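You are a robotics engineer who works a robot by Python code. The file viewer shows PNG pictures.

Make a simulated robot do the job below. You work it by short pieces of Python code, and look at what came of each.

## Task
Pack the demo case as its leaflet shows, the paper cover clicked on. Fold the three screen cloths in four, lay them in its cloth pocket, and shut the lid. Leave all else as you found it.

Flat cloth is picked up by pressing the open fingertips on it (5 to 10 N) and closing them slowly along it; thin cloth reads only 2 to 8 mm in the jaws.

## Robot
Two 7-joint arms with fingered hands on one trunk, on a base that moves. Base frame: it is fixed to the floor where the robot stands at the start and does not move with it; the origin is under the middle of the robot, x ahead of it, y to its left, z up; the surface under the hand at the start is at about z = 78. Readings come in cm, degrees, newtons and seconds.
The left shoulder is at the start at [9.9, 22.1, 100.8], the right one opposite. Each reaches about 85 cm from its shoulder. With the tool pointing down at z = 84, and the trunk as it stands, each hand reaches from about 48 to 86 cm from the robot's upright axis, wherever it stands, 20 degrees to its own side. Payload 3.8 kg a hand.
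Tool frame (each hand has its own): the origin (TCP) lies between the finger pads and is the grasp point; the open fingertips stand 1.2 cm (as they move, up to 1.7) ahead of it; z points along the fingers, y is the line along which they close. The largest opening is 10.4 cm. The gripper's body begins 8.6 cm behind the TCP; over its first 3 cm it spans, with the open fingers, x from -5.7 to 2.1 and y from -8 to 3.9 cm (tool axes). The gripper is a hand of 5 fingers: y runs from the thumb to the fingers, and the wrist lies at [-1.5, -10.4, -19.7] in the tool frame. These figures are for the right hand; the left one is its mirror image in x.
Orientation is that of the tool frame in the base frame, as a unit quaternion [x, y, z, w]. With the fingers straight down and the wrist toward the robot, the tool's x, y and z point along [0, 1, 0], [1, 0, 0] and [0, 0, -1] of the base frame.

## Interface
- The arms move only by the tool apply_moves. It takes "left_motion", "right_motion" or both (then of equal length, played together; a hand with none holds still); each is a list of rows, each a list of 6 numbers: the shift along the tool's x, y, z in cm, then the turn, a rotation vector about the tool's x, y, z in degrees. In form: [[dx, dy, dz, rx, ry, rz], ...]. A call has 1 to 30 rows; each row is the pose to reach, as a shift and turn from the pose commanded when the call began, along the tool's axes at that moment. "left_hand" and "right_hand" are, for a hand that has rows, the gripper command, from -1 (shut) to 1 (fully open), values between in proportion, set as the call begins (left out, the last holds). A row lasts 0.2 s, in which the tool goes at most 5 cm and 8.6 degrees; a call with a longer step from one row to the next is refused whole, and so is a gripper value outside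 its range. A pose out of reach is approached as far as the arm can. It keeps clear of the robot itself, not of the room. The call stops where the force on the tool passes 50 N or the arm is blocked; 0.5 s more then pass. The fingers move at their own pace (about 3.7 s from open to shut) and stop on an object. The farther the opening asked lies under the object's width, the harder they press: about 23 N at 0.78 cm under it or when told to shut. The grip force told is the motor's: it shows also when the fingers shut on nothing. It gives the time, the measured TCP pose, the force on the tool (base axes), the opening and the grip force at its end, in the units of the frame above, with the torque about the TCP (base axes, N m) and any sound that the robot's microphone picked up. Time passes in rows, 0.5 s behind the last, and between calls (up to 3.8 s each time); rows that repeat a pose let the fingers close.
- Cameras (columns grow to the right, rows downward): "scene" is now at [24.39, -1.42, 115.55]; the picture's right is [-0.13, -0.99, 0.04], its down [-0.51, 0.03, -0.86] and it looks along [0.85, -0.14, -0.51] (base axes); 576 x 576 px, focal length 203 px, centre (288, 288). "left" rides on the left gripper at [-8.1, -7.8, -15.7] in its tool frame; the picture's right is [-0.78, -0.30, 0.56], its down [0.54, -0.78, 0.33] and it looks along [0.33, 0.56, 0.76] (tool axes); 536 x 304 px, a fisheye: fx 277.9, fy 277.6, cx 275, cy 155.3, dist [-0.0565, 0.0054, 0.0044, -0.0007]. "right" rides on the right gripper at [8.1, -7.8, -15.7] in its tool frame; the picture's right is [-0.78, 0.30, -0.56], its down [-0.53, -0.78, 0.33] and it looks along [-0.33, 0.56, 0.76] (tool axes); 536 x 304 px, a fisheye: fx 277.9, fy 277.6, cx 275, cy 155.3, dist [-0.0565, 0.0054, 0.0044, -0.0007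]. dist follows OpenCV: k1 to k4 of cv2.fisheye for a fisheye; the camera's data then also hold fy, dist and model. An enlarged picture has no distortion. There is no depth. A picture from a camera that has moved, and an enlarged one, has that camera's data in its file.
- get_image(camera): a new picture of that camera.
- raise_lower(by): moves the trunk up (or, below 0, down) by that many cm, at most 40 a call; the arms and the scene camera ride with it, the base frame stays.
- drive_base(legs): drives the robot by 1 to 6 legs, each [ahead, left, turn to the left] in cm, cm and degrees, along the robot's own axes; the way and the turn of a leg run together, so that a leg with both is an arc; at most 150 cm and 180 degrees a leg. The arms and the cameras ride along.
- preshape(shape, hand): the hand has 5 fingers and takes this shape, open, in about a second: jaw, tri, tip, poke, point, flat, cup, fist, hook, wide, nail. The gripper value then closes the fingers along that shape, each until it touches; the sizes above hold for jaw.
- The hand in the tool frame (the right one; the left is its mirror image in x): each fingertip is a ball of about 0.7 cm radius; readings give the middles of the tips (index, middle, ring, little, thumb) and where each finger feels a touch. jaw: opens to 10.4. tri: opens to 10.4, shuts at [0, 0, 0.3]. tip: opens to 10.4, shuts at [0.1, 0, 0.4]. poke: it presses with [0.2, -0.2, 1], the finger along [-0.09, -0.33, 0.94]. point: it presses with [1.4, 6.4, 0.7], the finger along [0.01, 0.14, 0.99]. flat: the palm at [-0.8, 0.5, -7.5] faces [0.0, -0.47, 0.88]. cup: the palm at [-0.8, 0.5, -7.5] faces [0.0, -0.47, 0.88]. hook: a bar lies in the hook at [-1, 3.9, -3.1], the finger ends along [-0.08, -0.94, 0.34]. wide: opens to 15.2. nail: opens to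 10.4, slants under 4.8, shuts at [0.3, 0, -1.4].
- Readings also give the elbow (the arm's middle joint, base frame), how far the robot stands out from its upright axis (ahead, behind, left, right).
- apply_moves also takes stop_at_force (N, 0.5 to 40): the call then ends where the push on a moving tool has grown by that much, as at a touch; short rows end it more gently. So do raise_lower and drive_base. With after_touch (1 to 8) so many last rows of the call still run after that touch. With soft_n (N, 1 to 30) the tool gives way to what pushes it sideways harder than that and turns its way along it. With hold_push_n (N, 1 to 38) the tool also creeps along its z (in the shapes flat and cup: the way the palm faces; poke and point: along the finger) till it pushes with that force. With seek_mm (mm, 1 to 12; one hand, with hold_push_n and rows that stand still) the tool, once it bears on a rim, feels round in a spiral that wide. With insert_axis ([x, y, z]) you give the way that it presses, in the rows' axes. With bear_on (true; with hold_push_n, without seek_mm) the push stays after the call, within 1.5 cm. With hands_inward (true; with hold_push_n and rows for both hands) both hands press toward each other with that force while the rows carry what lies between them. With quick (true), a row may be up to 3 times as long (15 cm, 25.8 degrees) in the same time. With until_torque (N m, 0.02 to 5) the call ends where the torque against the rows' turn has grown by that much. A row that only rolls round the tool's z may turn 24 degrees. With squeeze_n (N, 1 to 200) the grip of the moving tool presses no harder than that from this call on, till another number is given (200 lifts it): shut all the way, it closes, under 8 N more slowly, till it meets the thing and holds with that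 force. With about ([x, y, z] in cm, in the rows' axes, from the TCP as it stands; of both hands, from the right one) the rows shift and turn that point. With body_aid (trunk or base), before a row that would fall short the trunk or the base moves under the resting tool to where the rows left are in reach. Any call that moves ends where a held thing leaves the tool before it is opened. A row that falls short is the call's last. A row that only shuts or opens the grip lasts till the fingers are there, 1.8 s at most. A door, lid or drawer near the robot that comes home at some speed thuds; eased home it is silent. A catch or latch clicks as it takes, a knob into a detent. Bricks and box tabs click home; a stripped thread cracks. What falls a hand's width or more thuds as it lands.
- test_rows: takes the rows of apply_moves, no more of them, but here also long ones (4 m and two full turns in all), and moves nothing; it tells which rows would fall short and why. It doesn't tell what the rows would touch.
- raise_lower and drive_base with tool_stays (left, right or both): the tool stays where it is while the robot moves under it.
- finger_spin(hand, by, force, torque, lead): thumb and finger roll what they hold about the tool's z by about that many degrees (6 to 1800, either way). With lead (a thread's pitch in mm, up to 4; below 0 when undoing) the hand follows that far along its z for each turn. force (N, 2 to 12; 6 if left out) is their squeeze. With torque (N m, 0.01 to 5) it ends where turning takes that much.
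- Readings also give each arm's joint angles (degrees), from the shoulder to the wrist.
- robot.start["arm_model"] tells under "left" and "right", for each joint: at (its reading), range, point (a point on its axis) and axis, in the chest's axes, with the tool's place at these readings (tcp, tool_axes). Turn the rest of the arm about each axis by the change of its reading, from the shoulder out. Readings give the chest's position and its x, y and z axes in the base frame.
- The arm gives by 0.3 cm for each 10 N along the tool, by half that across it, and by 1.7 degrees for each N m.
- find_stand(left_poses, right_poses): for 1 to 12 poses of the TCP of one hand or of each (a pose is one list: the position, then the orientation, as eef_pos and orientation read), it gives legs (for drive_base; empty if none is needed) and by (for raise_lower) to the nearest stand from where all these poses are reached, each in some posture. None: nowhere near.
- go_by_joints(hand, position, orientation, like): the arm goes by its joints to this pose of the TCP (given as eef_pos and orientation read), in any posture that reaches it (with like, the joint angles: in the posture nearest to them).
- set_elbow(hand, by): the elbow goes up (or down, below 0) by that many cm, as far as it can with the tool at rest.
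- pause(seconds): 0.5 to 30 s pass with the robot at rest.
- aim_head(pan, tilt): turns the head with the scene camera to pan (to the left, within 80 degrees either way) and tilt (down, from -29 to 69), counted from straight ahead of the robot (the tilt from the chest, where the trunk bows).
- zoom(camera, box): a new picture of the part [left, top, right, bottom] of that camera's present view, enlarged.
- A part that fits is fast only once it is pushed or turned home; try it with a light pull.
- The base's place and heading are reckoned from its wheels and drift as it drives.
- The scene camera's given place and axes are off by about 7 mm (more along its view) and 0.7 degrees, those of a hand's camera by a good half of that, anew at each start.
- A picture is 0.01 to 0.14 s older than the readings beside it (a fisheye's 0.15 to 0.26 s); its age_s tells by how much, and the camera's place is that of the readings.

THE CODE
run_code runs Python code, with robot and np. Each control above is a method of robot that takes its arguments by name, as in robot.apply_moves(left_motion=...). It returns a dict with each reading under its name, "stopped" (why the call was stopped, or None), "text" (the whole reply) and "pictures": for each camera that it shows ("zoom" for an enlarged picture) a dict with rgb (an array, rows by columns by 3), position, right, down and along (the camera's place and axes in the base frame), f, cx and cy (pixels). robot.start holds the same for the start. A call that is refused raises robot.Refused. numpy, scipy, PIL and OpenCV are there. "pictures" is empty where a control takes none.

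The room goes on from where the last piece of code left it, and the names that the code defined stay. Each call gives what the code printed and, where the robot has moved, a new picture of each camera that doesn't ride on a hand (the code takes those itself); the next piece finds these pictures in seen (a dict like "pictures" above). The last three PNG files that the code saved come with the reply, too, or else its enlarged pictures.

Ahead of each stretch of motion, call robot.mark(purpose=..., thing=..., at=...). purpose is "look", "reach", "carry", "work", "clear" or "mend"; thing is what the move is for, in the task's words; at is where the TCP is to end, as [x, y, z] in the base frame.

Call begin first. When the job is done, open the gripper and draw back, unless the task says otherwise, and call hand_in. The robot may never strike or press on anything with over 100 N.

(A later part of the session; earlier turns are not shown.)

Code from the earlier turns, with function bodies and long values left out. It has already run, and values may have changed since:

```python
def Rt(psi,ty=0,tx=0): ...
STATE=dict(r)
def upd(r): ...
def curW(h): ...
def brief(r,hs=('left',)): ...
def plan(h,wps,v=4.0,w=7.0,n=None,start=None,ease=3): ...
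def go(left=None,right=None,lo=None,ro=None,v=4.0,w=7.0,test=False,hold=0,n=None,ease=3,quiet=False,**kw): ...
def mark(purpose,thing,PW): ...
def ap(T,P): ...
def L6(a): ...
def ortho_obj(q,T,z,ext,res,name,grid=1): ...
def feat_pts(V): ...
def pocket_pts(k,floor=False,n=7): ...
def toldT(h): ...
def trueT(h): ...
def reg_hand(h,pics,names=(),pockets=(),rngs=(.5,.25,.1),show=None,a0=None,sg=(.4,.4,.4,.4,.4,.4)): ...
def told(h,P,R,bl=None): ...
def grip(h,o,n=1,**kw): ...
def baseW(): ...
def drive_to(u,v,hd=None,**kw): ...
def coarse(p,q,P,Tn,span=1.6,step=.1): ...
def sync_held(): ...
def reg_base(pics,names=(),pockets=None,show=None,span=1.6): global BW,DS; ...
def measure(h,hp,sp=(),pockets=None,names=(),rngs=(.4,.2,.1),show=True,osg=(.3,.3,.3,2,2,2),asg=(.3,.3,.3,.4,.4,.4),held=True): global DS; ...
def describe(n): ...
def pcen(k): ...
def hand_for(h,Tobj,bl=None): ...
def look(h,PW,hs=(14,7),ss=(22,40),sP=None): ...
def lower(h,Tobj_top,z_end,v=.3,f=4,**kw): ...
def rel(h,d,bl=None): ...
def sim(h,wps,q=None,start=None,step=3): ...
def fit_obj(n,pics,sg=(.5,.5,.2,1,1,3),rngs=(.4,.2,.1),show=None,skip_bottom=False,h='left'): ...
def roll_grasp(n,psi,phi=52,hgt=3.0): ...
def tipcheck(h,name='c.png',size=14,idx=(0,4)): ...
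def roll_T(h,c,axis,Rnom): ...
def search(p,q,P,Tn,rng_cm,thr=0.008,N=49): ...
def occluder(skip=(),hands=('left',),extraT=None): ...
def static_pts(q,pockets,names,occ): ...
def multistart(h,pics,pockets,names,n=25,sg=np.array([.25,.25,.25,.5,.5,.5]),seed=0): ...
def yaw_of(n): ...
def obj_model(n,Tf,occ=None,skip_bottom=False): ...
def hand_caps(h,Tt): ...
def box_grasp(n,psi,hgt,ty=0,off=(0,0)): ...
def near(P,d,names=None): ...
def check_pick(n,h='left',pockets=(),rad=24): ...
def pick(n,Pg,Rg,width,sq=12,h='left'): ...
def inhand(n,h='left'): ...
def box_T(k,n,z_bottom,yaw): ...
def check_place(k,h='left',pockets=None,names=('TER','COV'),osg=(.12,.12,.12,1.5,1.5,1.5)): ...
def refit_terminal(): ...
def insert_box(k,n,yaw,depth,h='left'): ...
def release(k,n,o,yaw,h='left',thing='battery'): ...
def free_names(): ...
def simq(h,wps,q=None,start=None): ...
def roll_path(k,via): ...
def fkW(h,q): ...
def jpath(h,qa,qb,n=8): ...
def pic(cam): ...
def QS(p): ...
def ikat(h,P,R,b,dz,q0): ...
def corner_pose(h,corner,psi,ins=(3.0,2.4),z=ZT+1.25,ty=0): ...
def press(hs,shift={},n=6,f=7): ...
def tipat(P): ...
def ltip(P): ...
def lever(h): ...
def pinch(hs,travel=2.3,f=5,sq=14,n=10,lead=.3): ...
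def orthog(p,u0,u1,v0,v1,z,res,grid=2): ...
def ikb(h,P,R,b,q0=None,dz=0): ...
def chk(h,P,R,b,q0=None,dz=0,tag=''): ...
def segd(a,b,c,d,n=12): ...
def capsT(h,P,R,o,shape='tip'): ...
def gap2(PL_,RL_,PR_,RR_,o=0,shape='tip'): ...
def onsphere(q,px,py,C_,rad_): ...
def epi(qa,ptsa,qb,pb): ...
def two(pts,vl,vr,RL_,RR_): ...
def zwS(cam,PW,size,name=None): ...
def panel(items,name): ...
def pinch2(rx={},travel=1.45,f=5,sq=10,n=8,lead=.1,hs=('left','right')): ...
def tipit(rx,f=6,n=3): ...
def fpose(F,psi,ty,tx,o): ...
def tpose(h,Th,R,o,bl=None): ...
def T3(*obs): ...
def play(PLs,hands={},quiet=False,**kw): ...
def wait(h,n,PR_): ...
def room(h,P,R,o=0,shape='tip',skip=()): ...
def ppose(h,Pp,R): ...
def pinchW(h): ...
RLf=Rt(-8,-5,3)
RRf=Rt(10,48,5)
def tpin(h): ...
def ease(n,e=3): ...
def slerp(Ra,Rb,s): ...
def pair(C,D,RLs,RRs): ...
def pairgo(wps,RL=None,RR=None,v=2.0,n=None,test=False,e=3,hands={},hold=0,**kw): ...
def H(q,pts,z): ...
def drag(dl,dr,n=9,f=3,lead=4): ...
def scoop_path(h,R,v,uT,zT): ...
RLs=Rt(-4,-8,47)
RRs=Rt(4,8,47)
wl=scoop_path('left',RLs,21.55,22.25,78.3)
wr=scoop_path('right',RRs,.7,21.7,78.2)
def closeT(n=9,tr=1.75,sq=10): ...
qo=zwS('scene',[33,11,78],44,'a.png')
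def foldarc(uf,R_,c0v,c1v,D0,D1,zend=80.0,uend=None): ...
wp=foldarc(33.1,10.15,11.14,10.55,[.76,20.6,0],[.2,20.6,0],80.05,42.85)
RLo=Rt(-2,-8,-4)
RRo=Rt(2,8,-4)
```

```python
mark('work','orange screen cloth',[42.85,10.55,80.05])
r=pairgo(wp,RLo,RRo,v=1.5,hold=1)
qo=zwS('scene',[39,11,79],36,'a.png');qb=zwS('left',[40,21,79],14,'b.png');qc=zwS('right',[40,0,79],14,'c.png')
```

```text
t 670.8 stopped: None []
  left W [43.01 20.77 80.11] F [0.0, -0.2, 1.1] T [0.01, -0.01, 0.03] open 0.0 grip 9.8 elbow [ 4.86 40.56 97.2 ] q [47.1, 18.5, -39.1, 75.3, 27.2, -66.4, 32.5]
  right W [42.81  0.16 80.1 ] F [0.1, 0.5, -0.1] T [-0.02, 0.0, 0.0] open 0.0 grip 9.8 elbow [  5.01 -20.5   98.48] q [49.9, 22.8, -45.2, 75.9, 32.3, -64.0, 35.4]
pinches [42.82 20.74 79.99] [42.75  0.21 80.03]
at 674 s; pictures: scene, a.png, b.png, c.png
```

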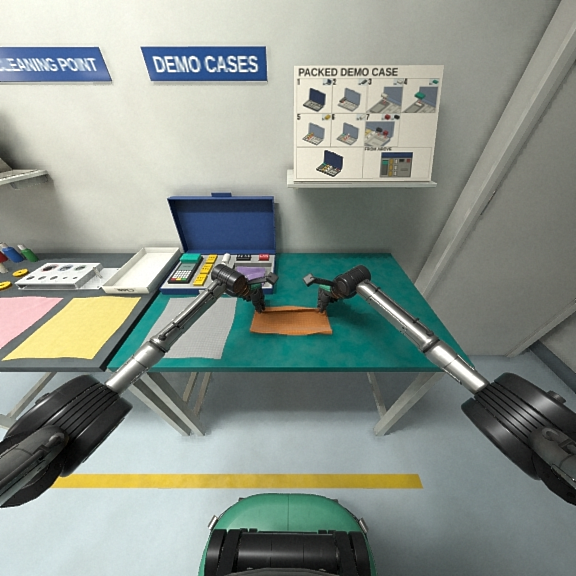

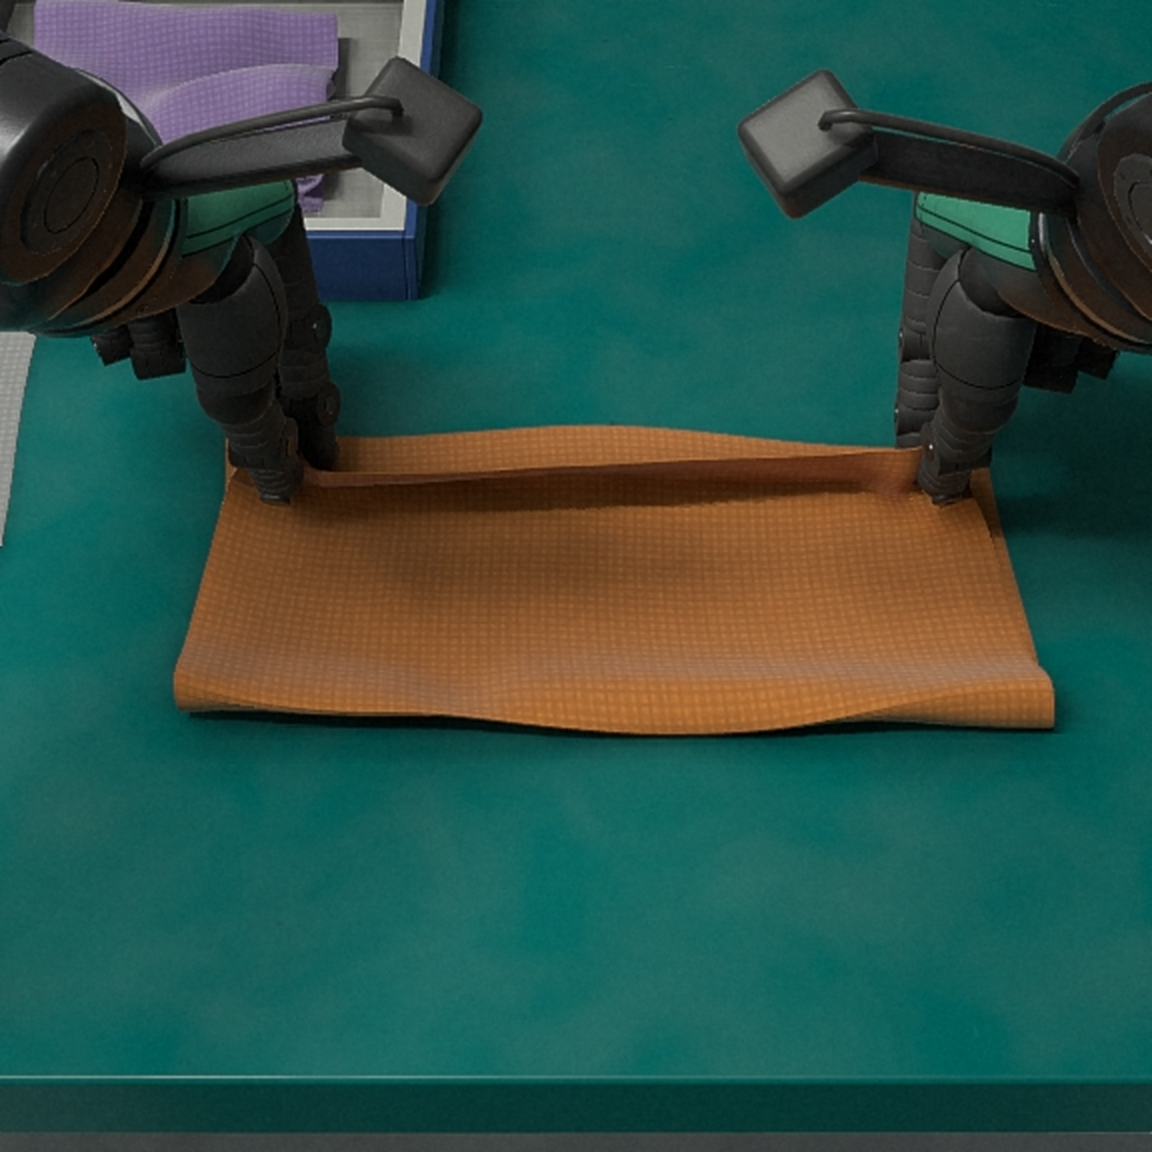

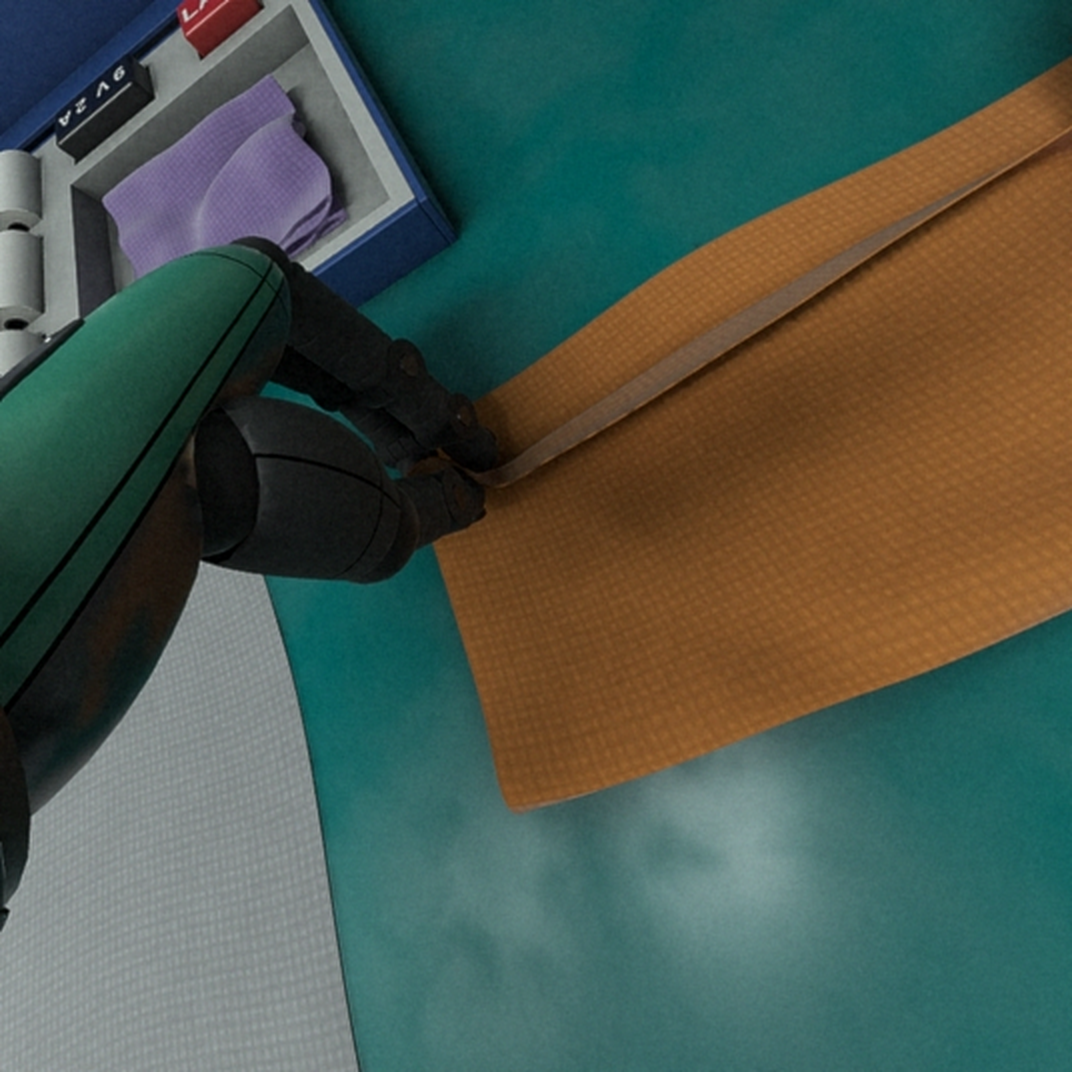

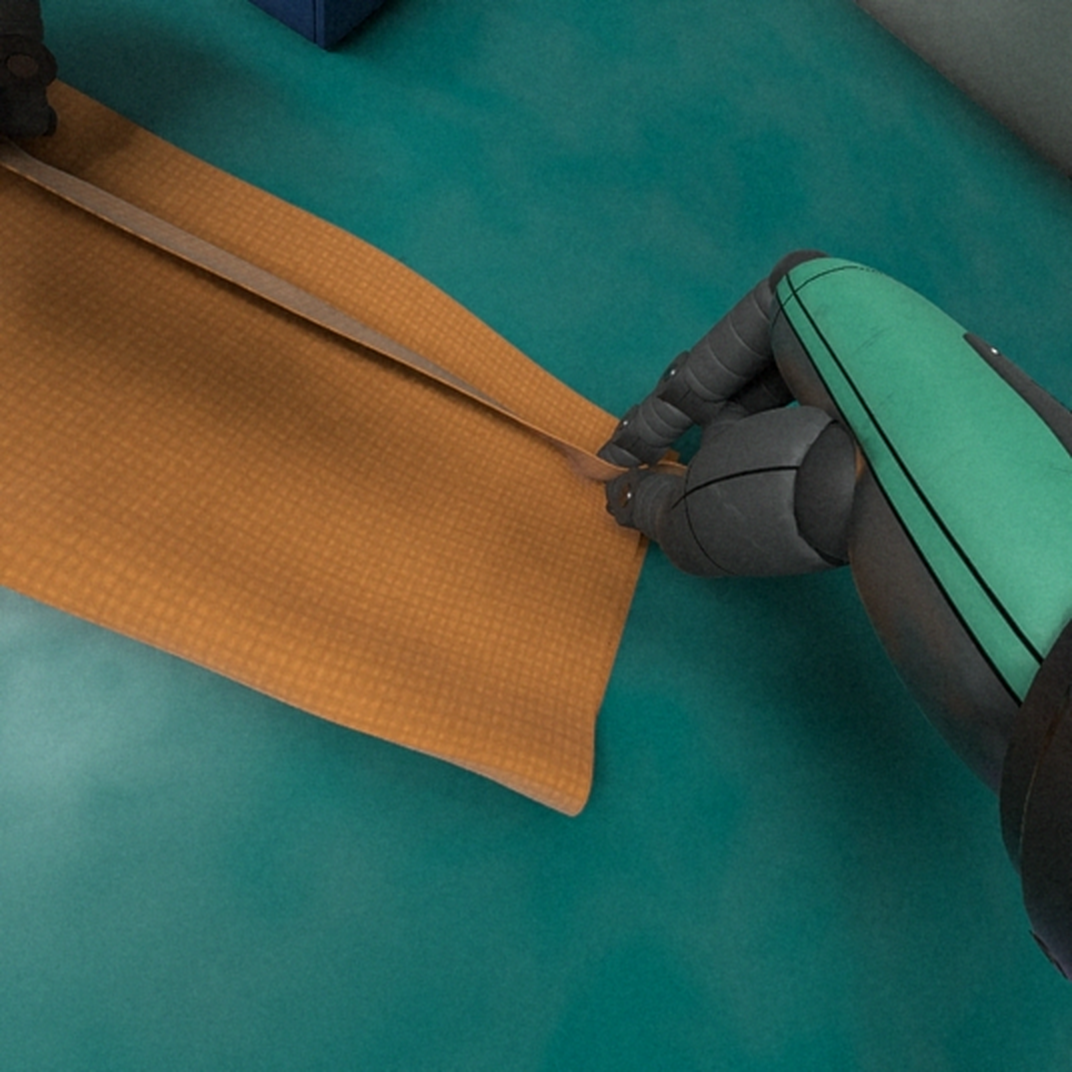

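```python
T3((qo,176,697),(qb,512,811));T3((qo,1054,700),(qc,580,815))
H(qo,[(228,440),(600,426),(340,437),(890,448)],78.15)
T3((qo,600,465),(qb,1000,165)) if False else None
```

```text
[34.28 22.73 79.28] [0.07 0.07]
[34.22 -2.82 78.91] [0.18 0.18]
(228, 440) [45.63 23.07 78.15]
(600, 426) [46.3  10.83 78.15]
(340, 437) [45.77 19.39 78.15]
(890, 448) [45.33  1.34 78.15]
at 674 s; pictures: none, as the robot has not moved
```

```python
def release_fold():
    PPs={}
    for h in('left','right'):
        p,R=curW(h)
        d=[[.4,0,0],[.9,0,0],[1.4,0,.05],[1.9,0,.15],[2.5,0,.45],[3.0,0,1.1],[3.3,0,2.2],[3.3,0,3.6],[3.1,0,4.8]]
        PPs[h]=(p+np.array(d),np.array([R]*len(d)))
    return play(PPs,{'left':3.4,'right':2.9})
mark('clear','orange screen cloth',[46,10.5,85])
r=release_fold()
qo=zwS('scene',[39,11,79],36,'a.png');qb=zwS('left',[40,21,79],14,'b.png');qc=zwS('right',[40,0,79],14,'c.png')
```

```text
t 676.7 stopped: None []
  left W [46.14 20.8  84.85] F [-0.2, -0.3, -0.1] T [0.03, -0.04, 0.03] open 3.28 grip 0.0 elbow [  7.69  39.55 100.1 ] q [55.2, 16.4, -39.0, 69.4, 30.5, -69.3, 30.1]
  right W [45.95  0.2  84.86] F [-0.2, 0.2, -0.2] T [-0.01, -0.05, -0.01] open 2.92 grip 0.1 elbow [  7.61 -19.07 100.89] q [57.1, 19.6, -43.6, 69.9, 34.8, -67.5, 31.8]
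at 677 s; pictures: scene, a.png, b.png, c.png
```

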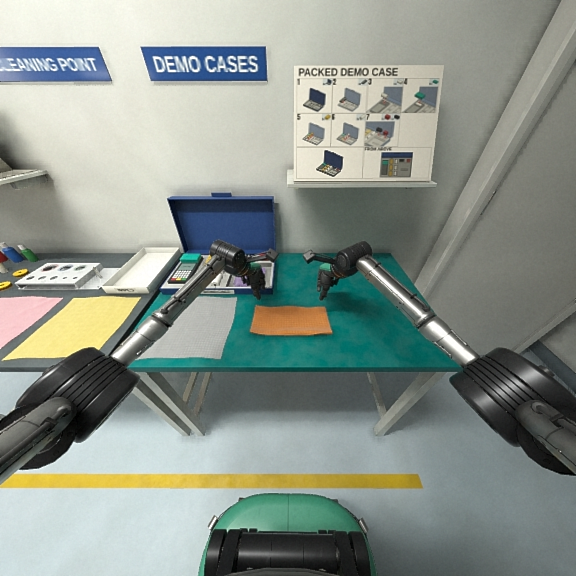

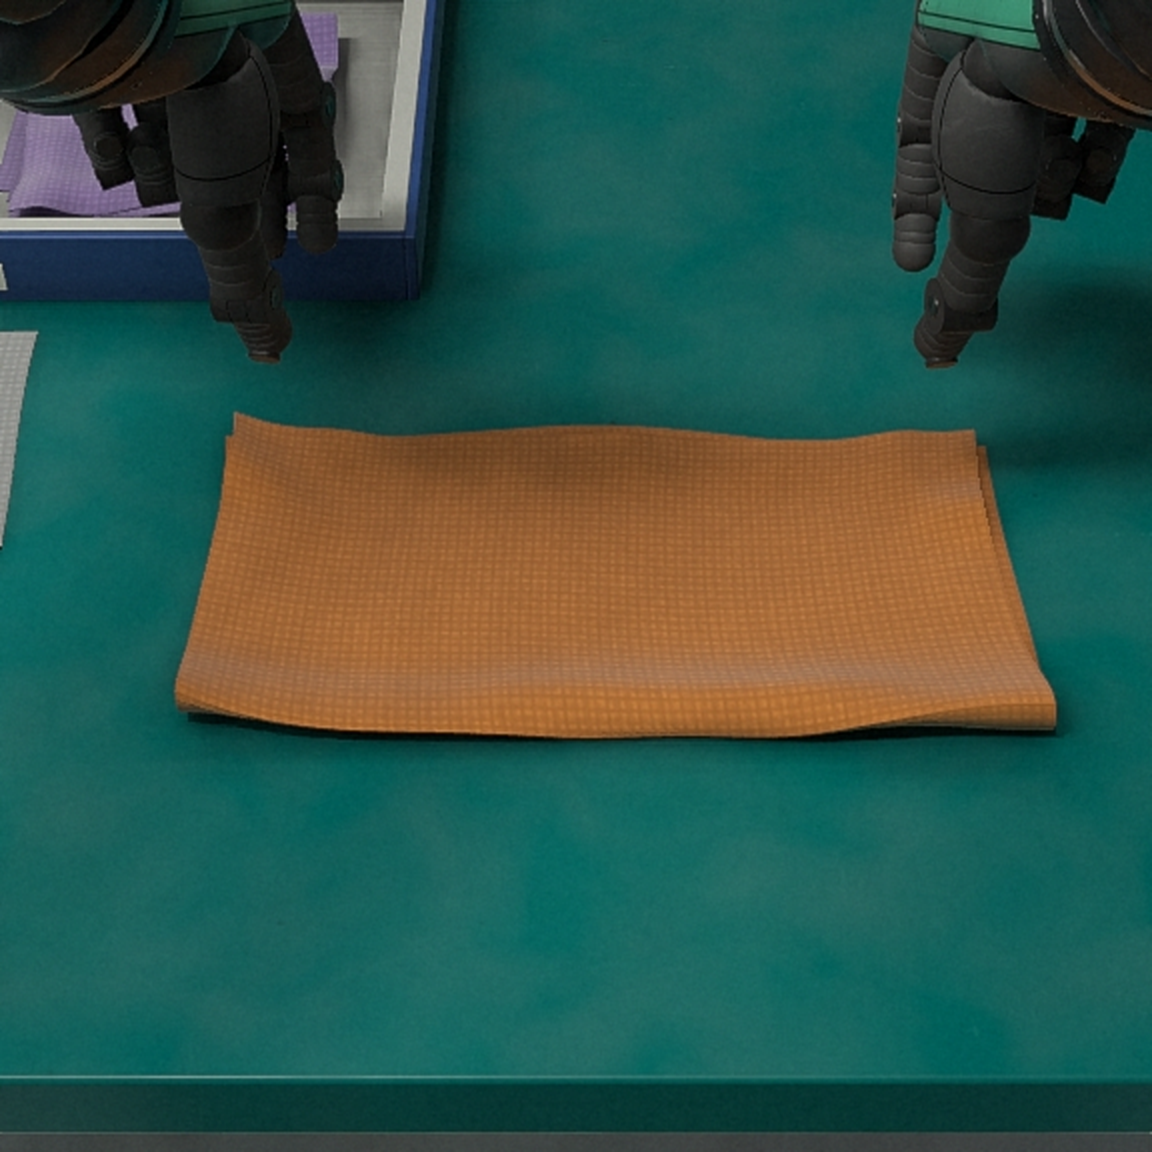

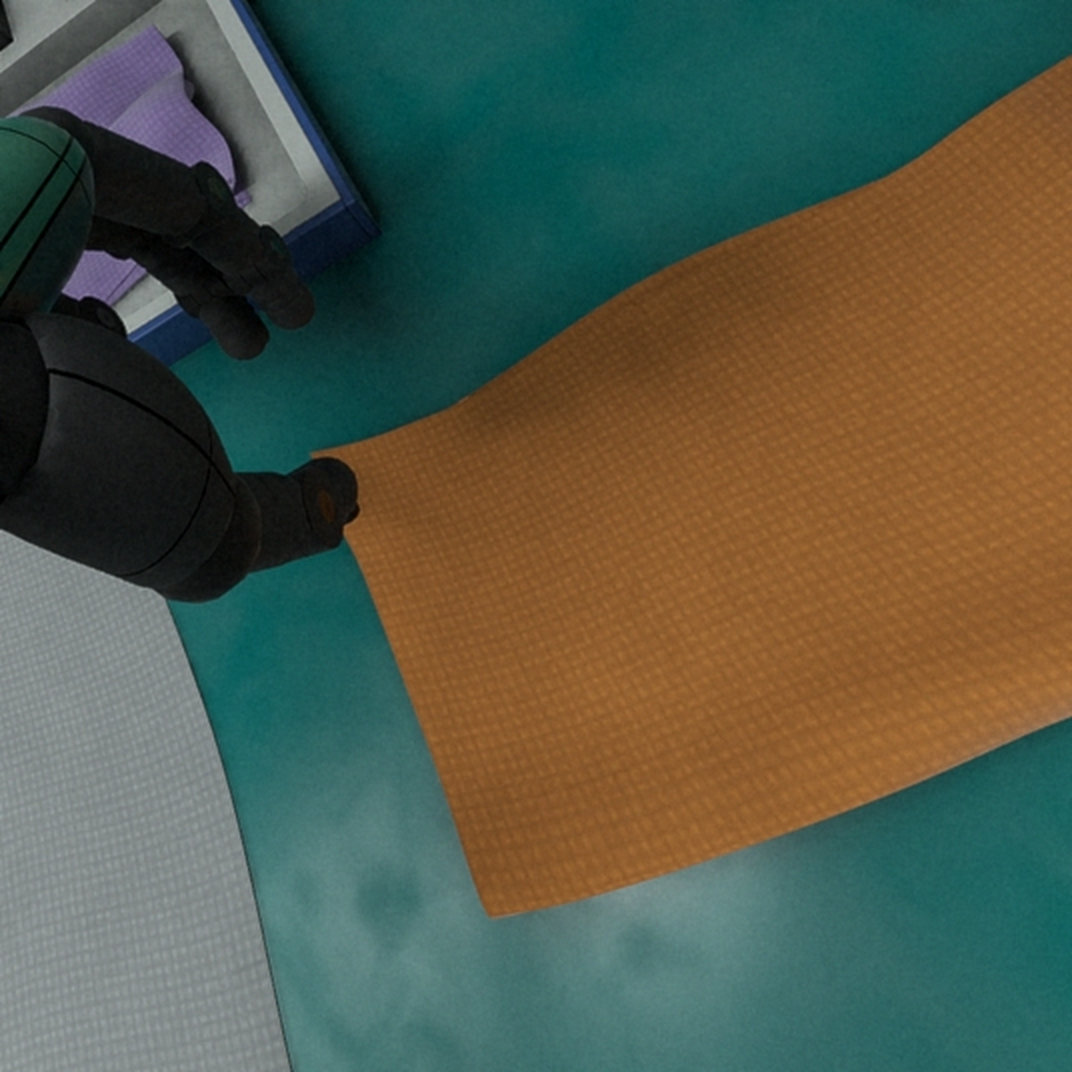

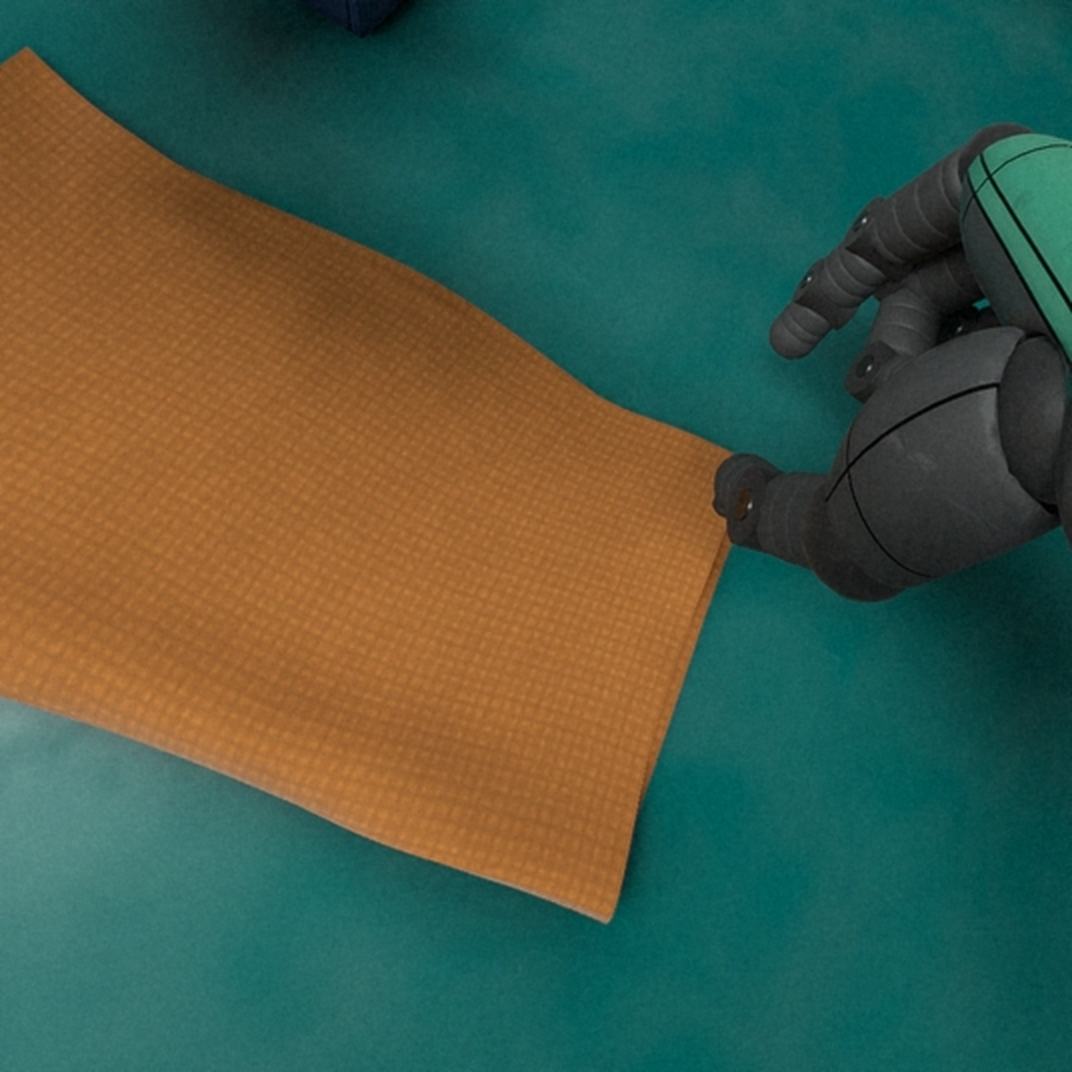

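```python
T3((qo,176,695),(qb,490,917));T3((qo,235,412),(qb,311,453),(qc,27,47));H(qo,[(226,435)],78.15);H(qb,[(570,908)],79.2);H(qo,[(240,722)],79.0)
o=2.9
Pg,Rg=fpose([37.45,21.05,79.2],-4,5,1.0,o)
Pw=np.array([38,35.5,87.5]);Rw=Rt(12,-55,0)
wr=[told('right',Pg+[1,-2,4.5],Rg,2.5),told('right',Pg+[0,0,2.0],Rg,.8),told('right',Pg,Rg)]
wl=[(np.array([43,30,88]),Rt(4,-30,0),3),(Pw,Rw)]
PP=go(left=wl,right=wr,test=True,v=2.8)
print([gap2(a,b,c,d,3.4,'tri')[0] for a,b,c,d in zip(*PP['left'],*PP['right'])])
b_=baseW()[:2]
chk('right',Pg,Rg,b_);chk('right',[37.5,20.9,93],Rt(0,20,0),b_);chk('left',[37.9,23,82.6],Rt(25,-55,0),b_);chk('left',[39,29,102],RLf,b_);chk('right',[39,19.5,103],RRf,b_)
```

```text
[34.09 22.6  79.58] [0. 0.]
[46.58 22.48 78.46] [0.06 0.12 0.1 ]
(226, 435) [45.85 23.17 78.15]
(570, 908) [33.99 21.06 79.2 ]
(240, 722) [33.7 21.1 79. ]
12 rows: every row is in reach
left 
[np.float64(3.3), np.float64(3.7), np.float64(4.4), np.float64(5.2), np.float64(6.0), np.float64(6.6), np.float64(6.8), np.float64(6.6), np.float64(6.5), np.float64(7.2), np.float64(8.6), np.float64(8.5)]
 r [35.2 21.2 79.6] [ 58.   3. -72.  75.  14. -75.  74.] err 0.01 m 26 elb [  8. -10. 100.] wr [24. 19. 99.] d 53
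 r [37.5 20.9 93. ] [ 69.  13. -67.  87.  35. -71.  72.] err 0.00 m 36 elb [ 11. -15. 105.] wr [ 27.  13. 111.] d 49
 l [37.9 23.  82.6] [ 12.  26. -18. 101.  27. -35.  66.] err 0.00 m 43 elb [-10.  45.  91.] wr [21. 34. 93.] d 44
 l [ 39  29 102] [ 73.  50. -54. 103.  58. -75.  39.] err 0.00 m 40 elb [  4.  54. 111.] wr [ 28.  34. 121.] d 44
 r [ 39.   19.5 103. ] [ 60.  20. -46.  92.  52. -55.  59.] err 0.00 m 43 elb [  8. -19. 102.] wr [ 30.   3. 114.] d 47
at 677 s; pictures: scene
```

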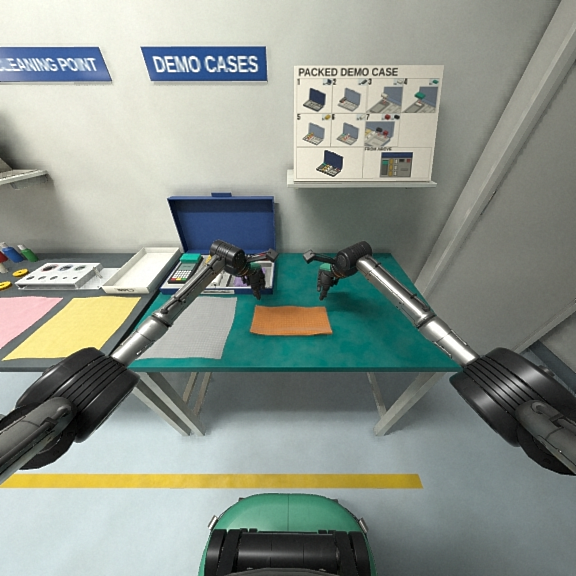

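```python
o=3.25
Pg,Rg=fpose([37.4,21.05,79.2],-4,5,1.0,o)
wr=[told('right',Pg+[1,-2,4.5],Rg,2.5),told('right',Pg+[0,0,2.0],Rg,.8),told('right',Pg,Rg)]
mark('reach','orange screen cloth',Pg)
r=go(left=wl,right=wr,v=2.6,lo=4.2,ro=o,quiet=True)
r=press(('right',),n=5,f=4);lever('right')
print(ap(trueT('right'),np.array(STATE['right_fingertips']))[[0,4]])
qa=zwS('right',[35.3,21.5,79.0],6,'a.png');qb=zwS('left',[36.3,21.5,79.0],9,'b.png')
```

```text
t 681.2 stopped: None [('left_mean force', [-0.56, -0.46, 0.62]), ('right_mean force', [0.08, -0.36, 2.71]), ('right_touch', [None, None, None, None, [-0.61, -2.53, 1.09]])]
  right W [34.82 21.25 79.01] F [-0.3, -0.9, 3.7] T [-0.01, -0.08, 0.01] open 3.3 grip 0.0 elbow [ 5.38 -8.42 96.8 ] q [49.4, -0.1, -61.8, 75.0, 5.2, -75.7, 66.2]
right F tool [-0.5 -0.4 -3.8] load centre y 2.12
[[37.15 21.15 78.93]
 [32.51 21.44 79.03]]
at 681 s; pictures: scene, a.png, b.png
```

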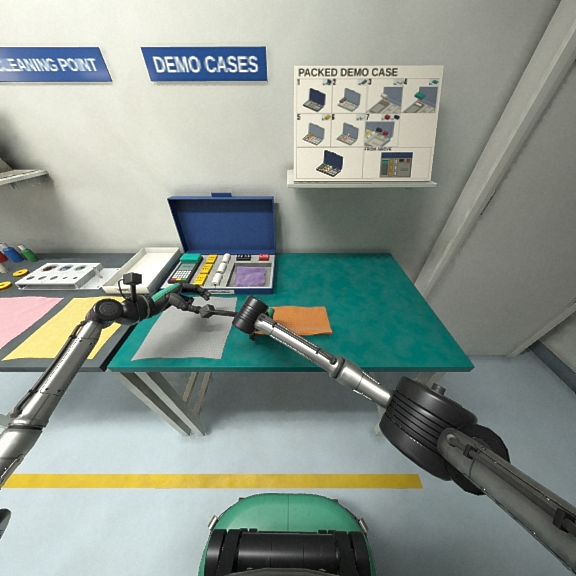

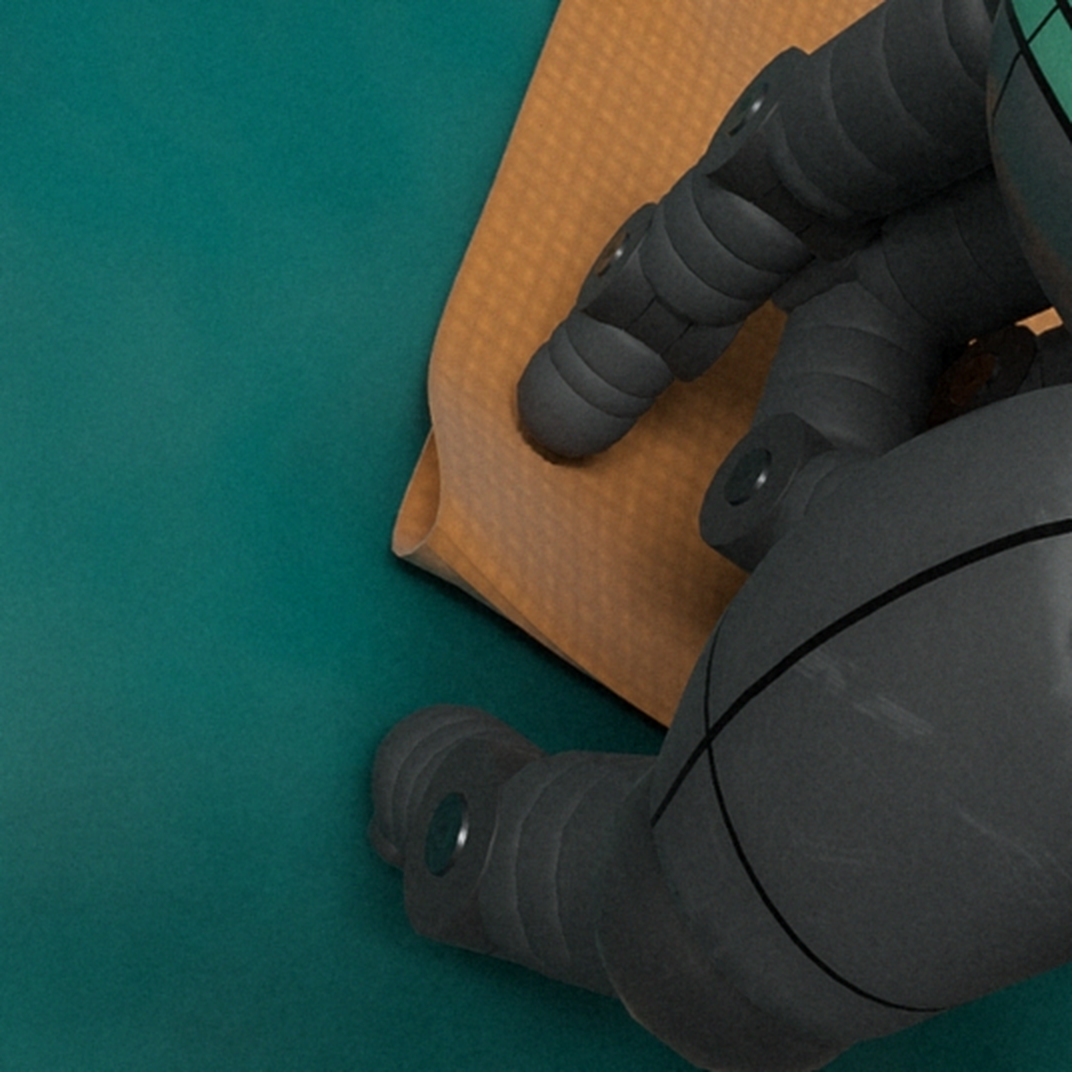

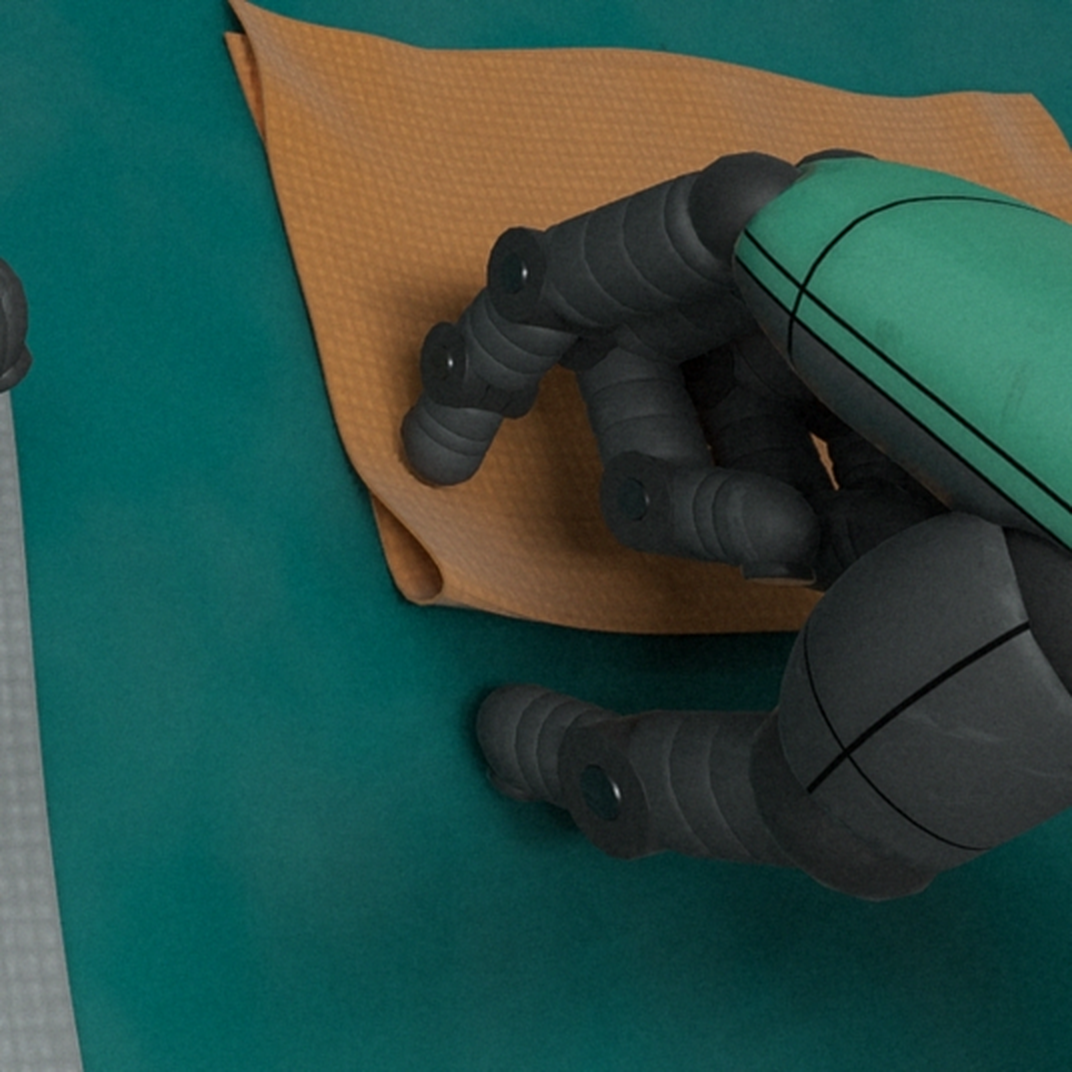

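```python
r=pinch2({'right':-.2},travel=1.45,f=4,sq=10,n=9,lead=.1,hs=('right',));print(STATE['right_fingertips'])
qa=zwS('right',[36.3,21.5,79.0],5,'a.png');qb=zwS('left',[36.3,21.5,79.0],7,'b.png')
```

```text
t 683.5 stopped: None [('left_mean force', [-0.56, -0.48, 0.62]), ('right_mean force', [-0.63, -0.59, 4.28]), ('right_touch', [None, None, None, None, [0.22, -1.31, 1.31]])]
  right W [36.16 21.12 79.1 ] F [-1.9, -0.9, 4.9] T [-0.01, 0.08, 0.02] open 0.0 grip 10.0 elbow [ 5.88 -7.85 97.4 ] q [50.9, -1.5, -61.1, 71.3, 5.7, -74.4, 65.4]
[[36.73 21.55 79.11]
 [35.33 21.22 79.04]]
[[0.44, 0.43, 0.33], [-0.95, -0.32, -4.99], [-2.52, -0.72, -5.86], [-3.63, -0.82, -6.39], [0.01, -0.94, 0.35]]
at 684 s; pictures: scene, a.png, b.png
```

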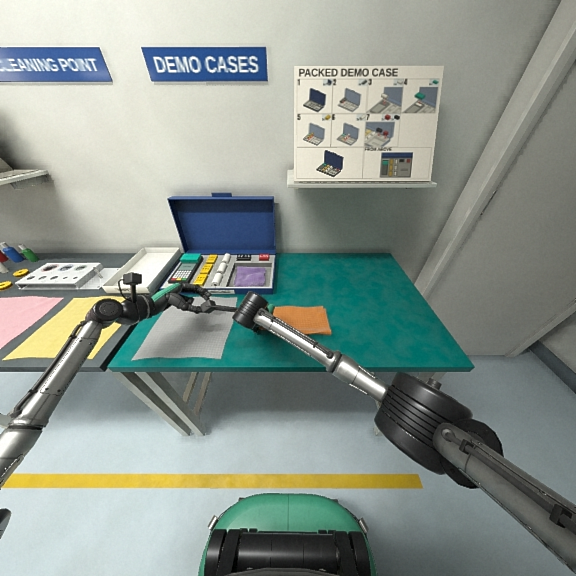

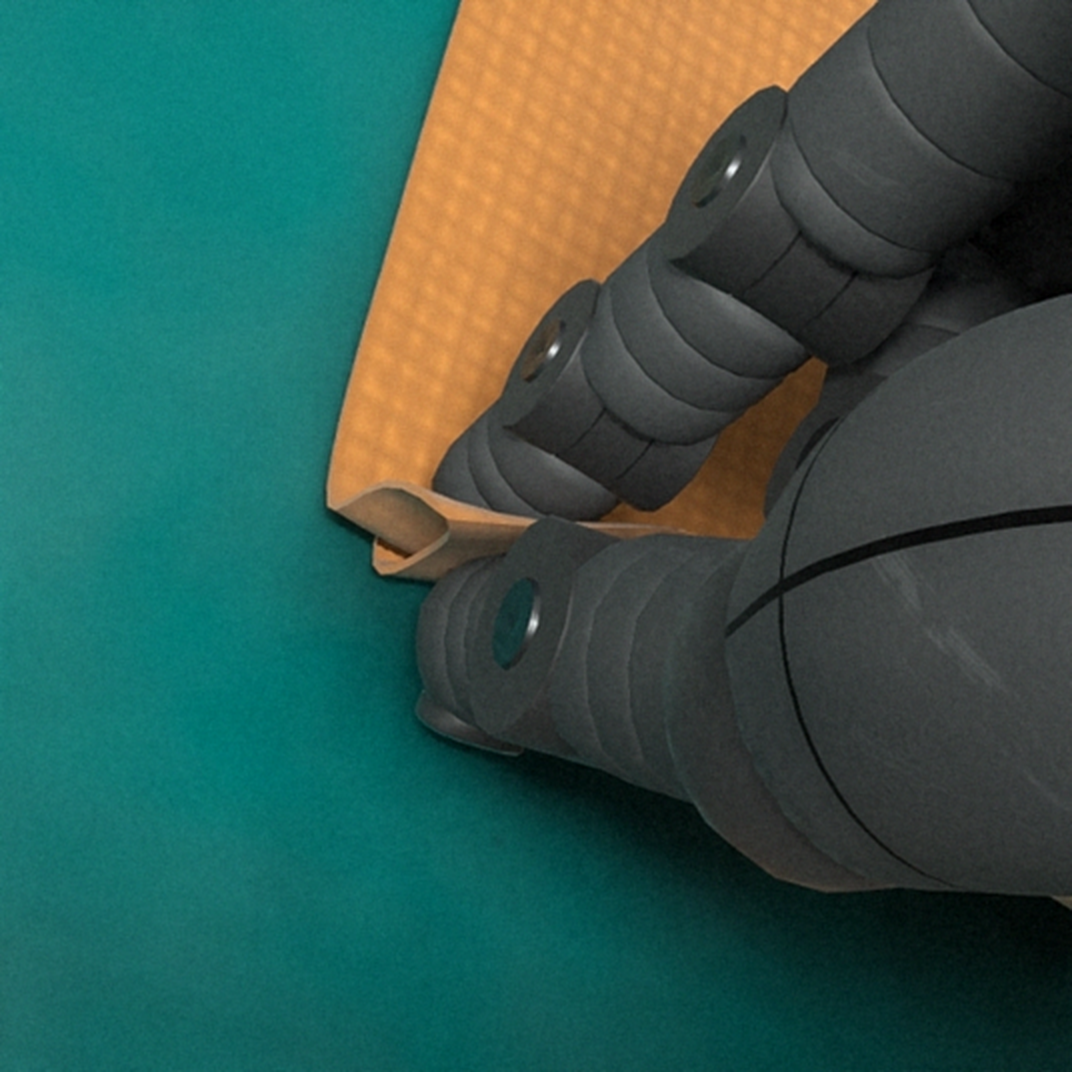

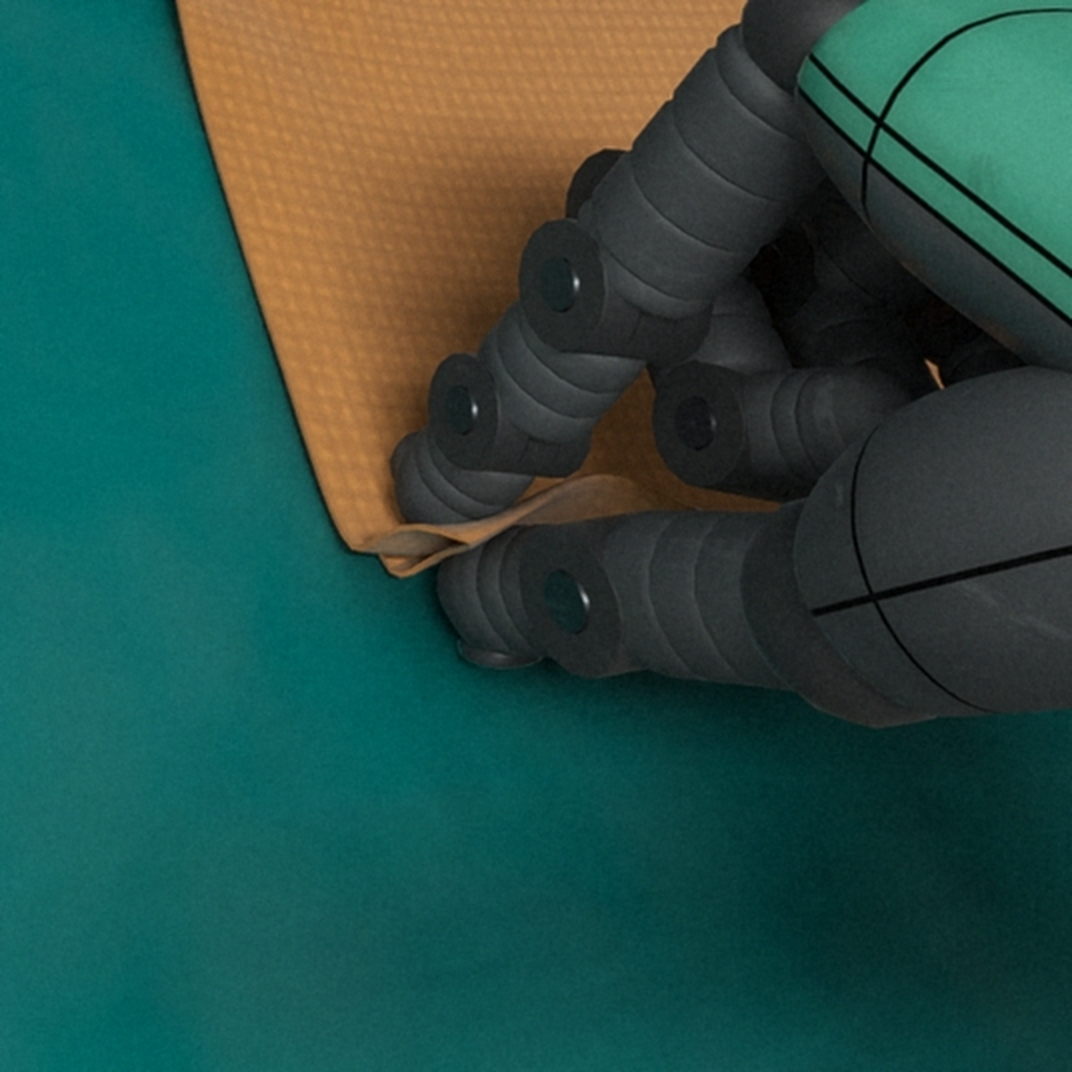

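```python
wr=[(np.array([36.3,21.1,81.5]),curW('right')[1],.8),(np.array([37.3,21.0,86.5]),Rt(-2,12,0),2),(np.array([38.3,20.9,92.6]),Rt(0,20,0))]
mark('work','orange screen cloth',[38.3,20.9,92.6])
A=plan('left',[(np.array([37.5,32.2,87]),Rt(12,-55,0))],n=13);B=plan('right',wr,v=1.4)
r=play({'left':A,'right':B});print(STATE['right_fingertips'])
qa=zwS('scene',[39,22,86],22,'a.png');qb=zwS('left',[38,23,85],12,'b.png');qc=zwS('right',[38,23,85],12,'c.png')
```

```text
t 687.0 stopped: None []
  left W [37.58 32.15 86.98] F [-0.8, -0.3, 0.6] T [0.06, 0.01, 0.1] open 3.98 grip 0.0 elbow [-8.78 48.38 93.02] q [14.5, 31.8, -2.8, 95.9, 68.7, -48.3, 26.5]
  right W [38.38 20.8  92.32] F [-0.3, 0.0, -0.3] T [0.01, -0.06, -0.02] open 0.0 grip 10.0 elbow [  7.72 -10.88  99.19] q [54.8, 3.7, -48.0, 84.6, 20.7, -76.6, 57.8]
[[0.19, 0.5, 0.47], [-0.89, -0.18, -5.95], [-2.5, -0.41, -6.63], [-3.72, -0.65, -7.1], [-0.21, -0.79, 0.44]]
at 689 s; pictures: scene, a.png, b.png, c.png
```

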